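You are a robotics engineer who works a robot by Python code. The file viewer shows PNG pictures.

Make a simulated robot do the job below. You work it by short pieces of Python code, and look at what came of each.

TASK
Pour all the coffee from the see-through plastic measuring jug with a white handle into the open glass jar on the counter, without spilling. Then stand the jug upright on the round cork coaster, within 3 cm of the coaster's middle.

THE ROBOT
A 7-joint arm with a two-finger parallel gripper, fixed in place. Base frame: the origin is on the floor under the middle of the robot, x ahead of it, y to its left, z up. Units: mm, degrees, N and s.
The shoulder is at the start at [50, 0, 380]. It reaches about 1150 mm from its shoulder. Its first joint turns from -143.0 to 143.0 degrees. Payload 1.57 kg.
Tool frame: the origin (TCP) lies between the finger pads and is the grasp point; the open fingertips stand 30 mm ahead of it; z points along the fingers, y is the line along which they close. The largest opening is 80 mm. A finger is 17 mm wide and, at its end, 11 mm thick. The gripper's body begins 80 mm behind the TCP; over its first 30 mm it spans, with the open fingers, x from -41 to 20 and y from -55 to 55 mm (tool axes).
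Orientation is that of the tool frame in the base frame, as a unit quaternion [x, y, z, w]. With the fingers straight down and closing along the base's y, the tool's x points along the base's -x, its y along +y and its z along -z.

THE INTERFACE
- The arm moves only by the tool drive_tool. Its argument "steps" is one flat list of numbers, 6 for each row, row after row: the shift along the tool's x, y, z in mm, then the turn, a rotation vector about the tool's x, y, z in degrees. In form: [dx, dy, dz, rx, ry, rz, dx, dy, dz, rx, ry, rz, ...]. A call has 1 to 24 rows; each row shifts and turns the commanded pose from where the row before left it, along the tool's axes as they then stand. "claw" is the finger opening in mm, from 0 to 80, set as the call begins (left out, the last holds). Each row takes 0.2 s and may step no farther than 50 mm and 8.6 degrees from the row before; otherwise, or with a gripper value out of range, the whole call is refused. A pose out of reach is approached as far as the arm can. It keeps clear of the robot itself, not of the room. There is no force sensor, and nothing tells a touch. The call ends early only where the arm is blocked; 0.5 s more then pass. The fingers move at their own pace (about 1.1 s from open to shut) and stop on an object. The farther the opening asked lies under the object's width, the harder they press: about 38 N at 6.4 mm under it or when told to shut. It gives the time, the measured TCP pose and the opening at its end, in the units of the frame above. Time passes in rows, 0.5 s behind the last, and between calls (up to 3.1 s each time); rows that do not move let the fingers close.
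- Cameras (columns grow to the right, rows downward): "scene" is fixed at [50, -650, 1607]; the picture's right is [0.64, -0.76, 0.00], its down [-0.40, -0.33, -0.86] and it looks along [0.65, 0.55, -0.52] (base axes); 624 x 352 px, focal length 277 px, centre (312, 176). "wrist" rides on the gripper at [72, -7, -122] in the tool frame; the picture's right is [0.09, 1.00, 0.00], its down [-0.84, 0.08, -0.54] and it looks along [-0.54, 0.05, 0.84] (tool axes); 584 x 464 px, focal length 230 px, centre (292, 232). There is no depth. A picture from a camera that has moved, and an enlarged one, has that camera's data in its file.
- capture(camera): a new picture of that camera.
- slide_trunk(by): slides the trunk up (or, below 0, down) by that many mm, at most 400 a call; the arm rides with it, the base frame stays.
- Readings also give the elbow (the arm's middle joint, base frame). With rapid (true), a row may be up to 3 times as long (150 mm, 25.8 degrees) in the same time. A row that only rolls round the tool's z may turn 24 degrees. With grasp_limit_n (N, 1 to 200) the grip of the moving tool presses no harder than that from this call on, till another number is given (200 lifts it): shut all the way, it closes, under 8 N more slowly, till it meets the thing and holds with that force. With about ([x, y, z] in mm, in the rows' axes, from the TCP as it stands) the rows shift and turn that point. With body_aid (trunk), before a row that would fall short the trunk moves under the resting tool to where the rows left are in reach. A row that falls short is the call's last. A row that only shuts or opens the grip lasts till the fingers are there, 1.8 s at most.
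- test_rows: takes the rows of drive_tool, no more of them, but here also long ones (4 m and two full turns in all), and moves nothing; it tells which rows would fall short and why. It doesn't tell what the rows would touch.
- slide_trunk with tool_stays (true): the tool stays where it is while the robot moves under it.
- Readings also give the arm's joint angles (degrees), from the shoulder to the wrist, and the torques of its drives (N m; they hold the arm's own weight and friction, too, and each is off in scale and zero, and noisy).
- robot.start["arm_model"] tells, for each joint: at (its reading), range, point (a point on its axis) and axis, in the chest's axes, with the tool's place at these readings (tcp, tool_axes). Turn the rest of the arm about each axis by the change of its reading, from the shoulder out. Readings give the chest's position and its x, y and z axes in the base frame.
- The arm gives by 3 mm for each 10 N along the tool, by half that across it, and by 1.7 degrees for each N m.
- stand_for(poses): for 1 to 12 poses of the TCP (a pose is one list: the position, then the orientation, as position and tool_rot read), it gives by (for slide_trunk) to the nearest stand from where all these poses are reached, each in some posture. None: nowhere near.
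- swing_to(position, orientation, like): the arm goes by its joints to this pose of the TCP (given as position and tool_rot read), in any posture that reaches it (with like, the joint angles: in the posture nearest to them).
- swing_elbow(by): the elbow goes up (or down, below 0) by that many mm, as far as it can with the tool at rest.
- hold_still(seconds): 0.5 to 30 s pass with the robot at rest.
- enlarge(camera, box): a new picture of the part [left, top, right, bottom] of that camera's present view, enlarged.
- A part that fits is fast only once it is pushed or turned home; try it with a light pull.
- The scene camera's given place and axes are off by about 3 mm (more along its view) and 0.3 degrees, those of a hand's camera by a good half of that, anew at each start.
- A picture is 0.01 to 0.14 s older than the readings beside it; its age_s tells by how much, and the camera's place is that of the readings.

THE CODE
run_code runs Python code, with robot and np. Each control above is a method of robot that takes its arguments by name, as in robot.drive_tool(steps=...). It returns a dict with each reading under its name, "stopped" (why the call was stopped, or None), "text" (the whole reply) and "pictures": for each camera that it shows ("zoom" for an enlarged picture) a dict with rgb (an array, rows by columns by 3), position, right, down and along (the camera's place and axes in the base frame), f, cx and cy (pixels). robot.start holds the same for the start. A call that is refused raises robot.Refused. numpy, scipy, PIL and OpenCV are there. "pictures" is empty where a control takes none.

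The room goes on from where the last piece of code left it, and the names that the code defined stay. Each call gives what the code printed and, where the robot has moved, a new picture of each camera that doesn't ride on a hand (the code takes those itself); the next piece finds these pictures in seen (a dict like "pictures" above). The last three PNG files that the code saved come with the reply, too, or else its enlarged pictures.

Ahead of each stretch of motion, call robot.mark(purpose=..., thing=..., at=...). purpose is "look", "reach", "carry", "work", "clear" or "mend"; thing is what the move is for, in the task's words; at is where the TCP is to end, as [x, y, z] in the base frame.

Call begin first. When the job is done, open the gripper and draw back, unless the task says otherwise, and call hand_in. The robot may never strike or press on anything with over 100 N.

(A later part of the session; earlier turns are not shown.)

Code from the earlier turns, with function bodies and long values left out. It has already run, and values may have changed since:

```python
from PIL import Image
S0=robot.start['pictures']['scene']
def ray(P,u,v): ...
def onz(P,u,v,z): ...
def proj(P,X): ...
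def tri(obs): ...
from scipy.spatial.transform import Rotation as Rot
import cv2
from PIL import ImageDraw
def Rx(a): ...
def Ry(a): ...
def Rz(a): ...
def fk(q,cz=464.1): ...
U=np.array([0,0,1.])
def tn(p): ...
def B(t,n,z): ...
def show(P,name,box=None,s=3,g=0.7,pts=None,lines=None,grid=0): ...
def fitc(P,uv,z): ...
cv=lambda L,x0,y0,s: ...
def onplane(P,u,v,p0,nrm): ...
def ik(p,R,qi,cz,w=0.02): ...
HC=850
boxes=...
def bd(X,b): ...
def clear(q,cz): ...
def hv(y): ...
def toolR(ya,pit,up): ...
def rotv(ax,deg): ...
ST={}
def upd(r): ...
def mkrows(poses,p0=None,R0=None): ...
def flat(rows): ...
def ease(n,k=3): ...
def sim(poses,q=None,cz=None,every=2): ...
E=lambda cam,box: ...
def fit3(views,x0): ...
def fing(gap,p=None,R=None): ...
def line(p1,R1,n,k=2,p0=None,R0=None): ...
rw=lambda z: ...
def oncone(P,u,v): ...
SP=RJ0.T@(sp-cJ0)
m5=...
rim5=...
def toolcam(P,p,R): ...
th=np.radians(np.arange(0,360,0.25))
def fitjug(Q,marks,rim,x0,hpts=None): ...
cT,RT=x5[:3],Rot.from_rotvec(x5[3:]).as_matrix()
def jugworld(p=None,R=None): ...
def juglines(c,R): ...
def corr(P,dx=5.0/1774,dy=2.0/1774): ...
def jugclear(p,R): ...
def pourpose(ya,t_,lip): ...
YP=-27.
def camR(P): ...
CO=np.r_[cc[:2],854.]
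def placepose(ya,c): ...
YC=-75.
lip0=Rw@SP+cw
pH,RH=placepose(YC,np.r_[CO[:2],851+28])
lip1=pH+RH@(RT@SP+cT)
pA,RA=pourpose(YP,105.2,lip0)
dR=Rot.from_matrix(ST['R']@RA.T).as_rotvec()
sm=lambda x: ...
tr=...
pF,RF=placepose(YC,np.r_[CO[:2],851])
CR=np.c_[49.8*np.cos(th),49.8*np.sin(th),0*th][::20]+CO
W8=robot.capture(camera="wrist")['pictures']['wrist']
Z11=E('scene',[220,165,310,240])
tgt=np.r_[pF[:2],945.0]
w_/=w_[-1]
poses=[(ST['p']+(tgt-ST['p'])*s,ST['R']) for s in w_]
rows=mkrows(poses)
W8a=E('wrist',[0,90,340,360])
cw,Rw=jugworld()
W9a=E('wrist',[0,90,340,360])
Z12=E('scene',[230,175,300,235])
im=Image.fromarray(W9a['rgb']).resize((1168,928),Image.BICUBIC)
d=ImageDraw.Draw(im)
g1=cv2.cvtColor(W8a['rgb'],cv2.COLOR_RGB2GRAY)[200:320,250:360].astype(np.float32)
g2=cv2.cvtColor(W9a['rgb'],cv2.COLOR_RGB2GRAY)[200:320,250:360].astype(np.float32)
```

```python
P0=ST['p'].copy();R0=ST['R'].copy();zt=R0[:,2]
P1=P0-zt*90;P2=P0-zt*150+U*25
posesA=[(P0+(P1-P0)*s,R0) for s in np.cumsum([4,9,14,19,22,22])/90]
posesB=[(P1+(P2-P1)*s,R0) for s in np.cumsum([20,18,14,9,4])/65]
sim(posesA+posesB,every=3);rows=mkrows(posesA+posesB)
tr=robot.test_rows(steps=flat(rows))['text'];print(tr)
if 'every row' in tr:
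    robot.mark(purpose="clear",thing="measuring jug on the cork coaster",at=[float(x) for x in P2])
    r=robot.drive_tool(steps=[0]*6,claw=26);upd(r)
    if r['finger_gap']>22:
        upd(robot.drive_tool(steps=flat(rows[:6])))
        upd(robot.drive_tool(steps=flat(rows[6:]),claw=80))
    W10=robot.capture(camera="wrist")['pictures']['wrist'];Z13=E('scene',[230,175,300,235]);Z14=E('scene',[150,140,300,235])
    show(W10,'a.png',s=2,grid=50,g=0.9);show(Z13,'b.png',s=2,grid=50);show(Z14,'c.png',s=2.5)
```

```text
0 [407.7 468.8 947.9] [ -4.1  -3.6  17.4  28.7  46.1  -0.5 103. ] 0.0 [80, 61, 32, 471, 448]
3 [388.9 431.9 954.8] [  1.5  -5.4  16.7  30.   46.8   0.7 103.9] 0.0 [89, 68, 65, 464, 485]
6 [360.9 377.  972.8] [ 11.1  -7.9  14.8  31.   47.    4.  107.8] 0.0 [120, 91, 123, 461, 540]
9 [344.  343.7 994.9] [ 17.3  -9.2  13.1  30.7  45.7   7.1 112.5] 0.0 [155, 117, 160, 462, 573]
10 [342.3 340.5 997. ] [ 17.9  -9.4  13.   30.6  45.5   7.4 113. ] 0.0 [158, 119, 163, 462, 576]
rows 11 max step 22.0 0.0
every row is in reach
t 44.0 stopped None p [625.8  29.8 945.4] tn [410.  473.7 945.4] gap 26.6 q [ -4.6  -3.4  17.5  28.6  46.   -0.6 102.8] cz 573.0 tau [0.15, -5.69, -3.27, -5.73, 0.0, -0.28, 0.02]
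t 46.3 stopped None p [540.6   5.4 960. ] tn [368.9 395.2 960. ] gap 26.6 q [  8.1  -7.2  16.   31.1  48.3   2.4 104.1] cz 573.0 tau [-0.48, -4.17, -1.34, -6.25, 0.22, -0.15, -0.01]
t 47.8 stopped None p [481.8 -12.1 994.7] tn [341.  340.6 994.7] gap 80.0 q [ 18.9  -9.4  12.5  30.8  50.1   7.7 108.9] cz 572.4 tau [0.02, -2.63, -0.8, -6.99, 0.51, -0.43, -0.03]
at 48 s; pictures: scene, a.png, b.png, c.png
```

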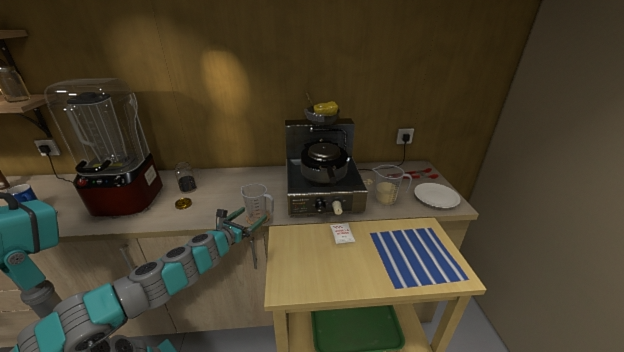

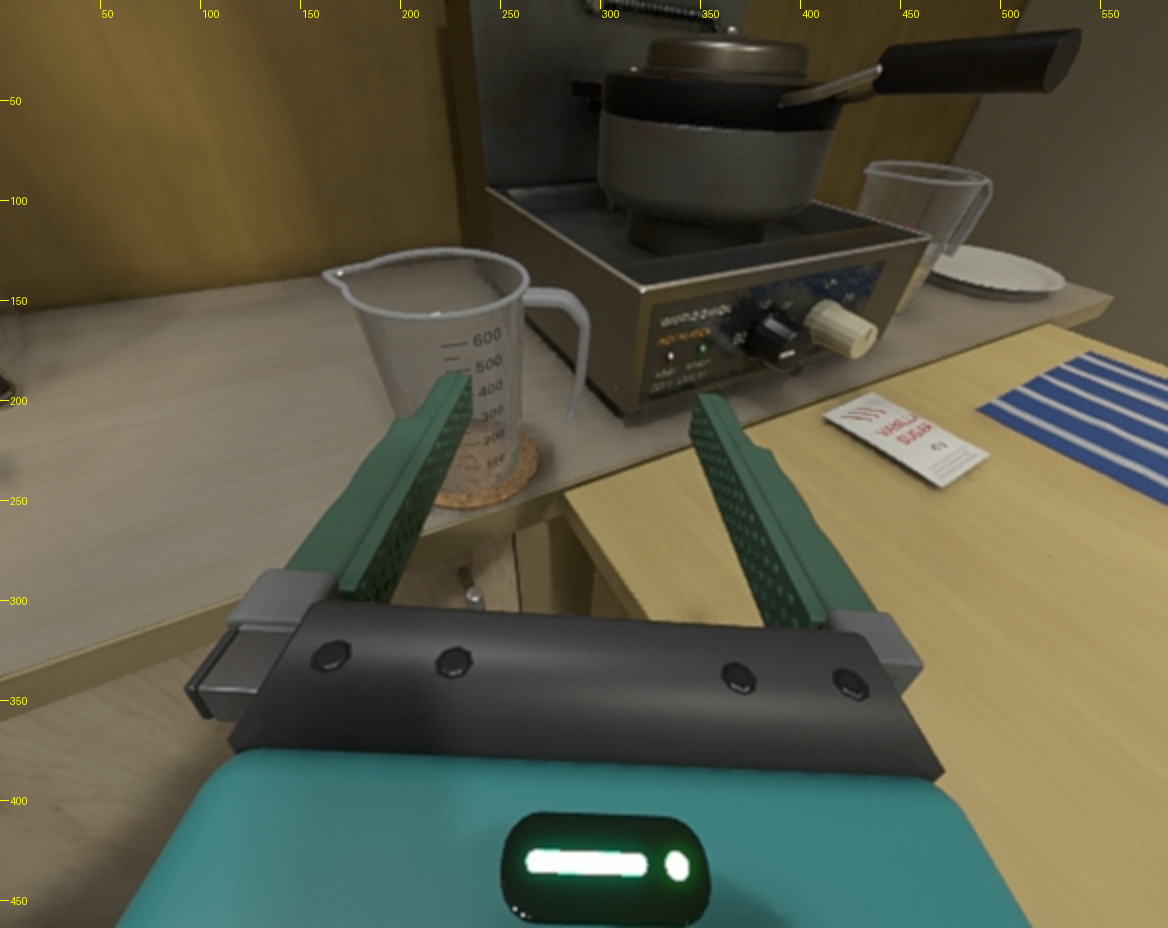

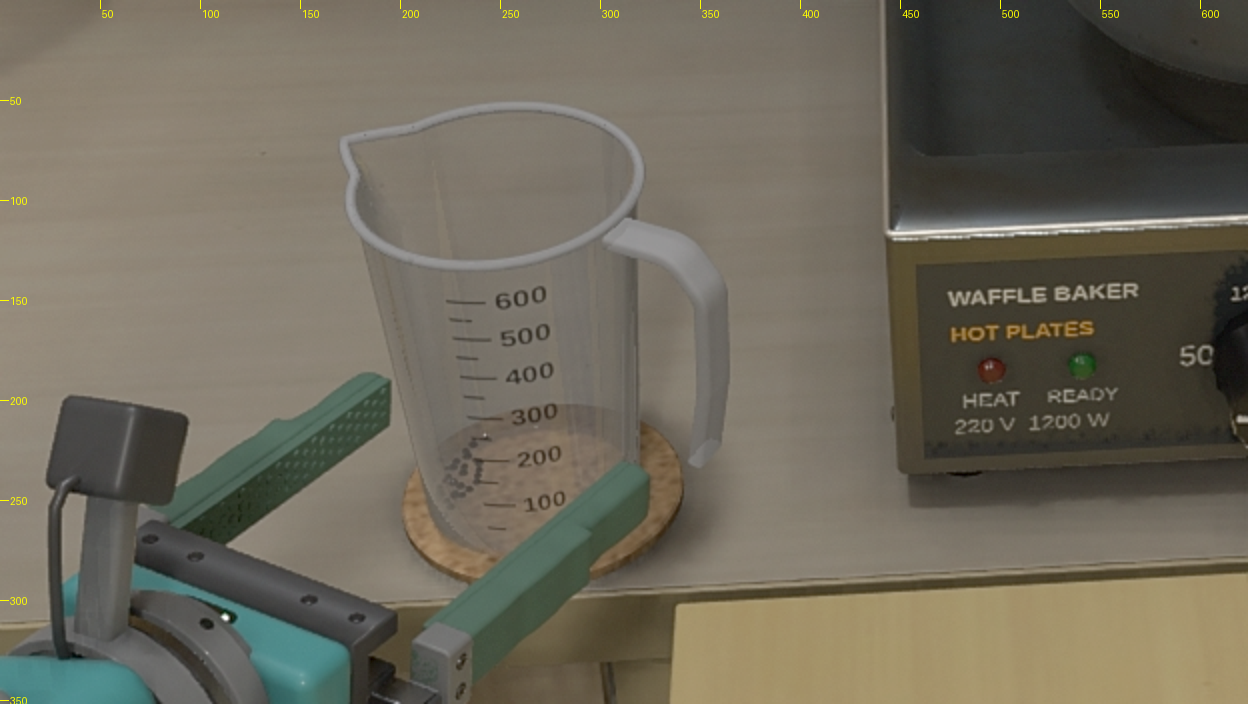

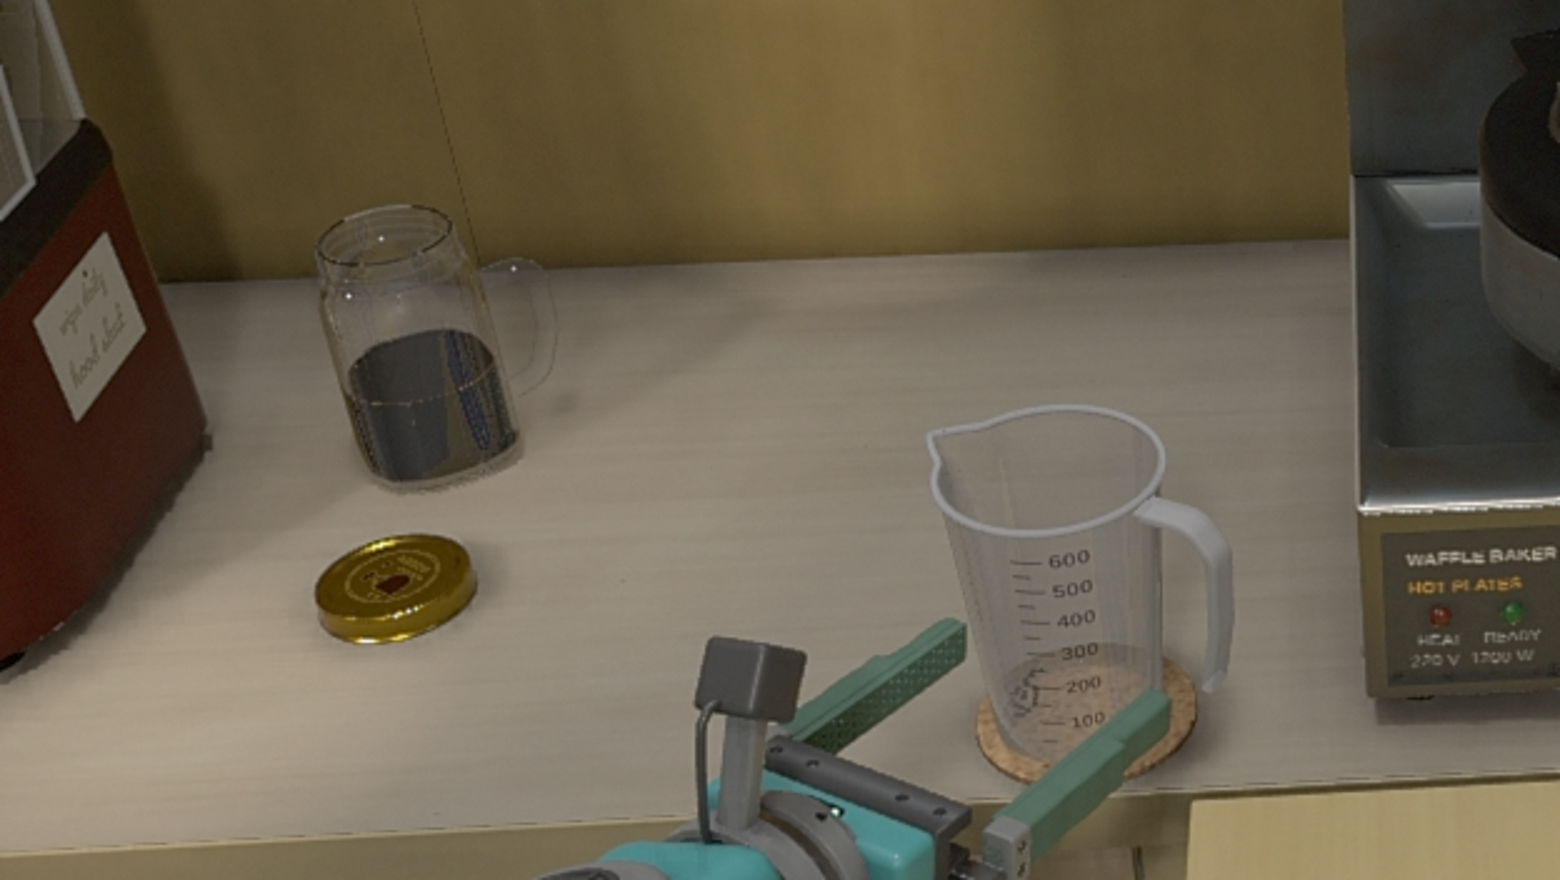

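```python
rimF=cv([(440,118),(520,106),(590,119),(638,170),(612,222),(550,255),(480,265),(410,256),(365,230),(350,200)],0,0,2)
c,e=fitc(corr(Z13),rimF,854+131.5);print('jug centre',c,e,'offset from coaster',np.linalg.norm(c[:2]-CO[:2]))
coF=cv([(404,505),(412,540),(460,572),(620,560),(682,490),(660,432),(560,404)],0,0,2);print('coaster now',fitc(corr(Z13),coF,854))
S1=robot.capture(camera='scene')['pictures']['scene']
df=np.abs(cv2.GaussianBlur(S1['rgb'],(3,3),0).astype(int)-cv2.GaussianBlur(S0['rgb'],(3,3),0).astype(int)).max(2)
Image.fromarray(np.clip(df*5,0,255).astype(np.uint8)).resize((1248,704)).save('a.png')
show(E('wrist',[170,170,310,280]),'b.png',s=1.5)
```

```text
jug centre [602.5 112.9  48.1] 0.8649186301541505 offset from coaster 5.032063874175878
coaster now (array([602.8, 108.2,  49.8]), np.float64(0.44843115069466677))
at 48 s; pictures: a.png, b.png
```

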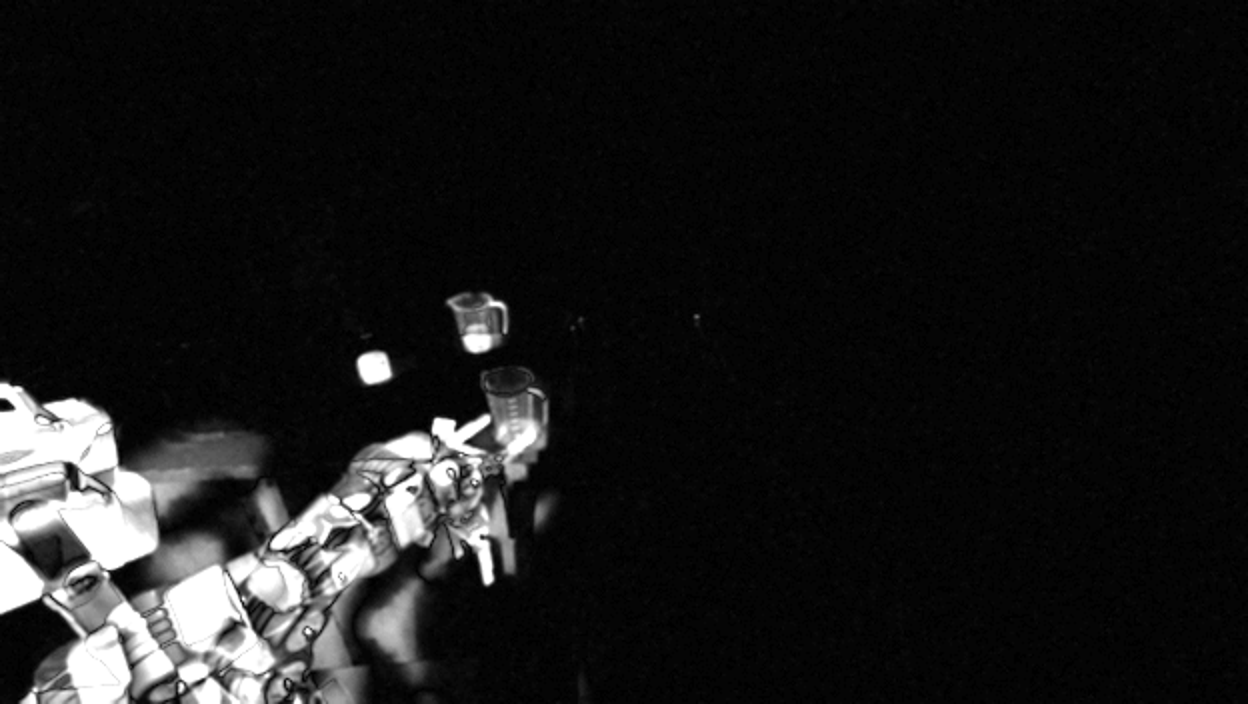

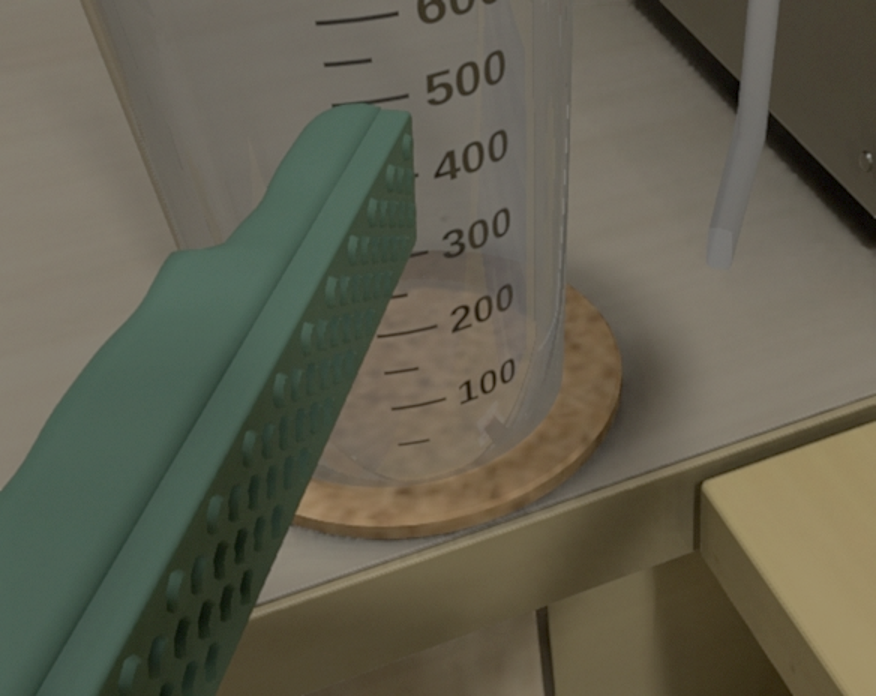

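Request:
hand_in()

```text
Handed in.
```

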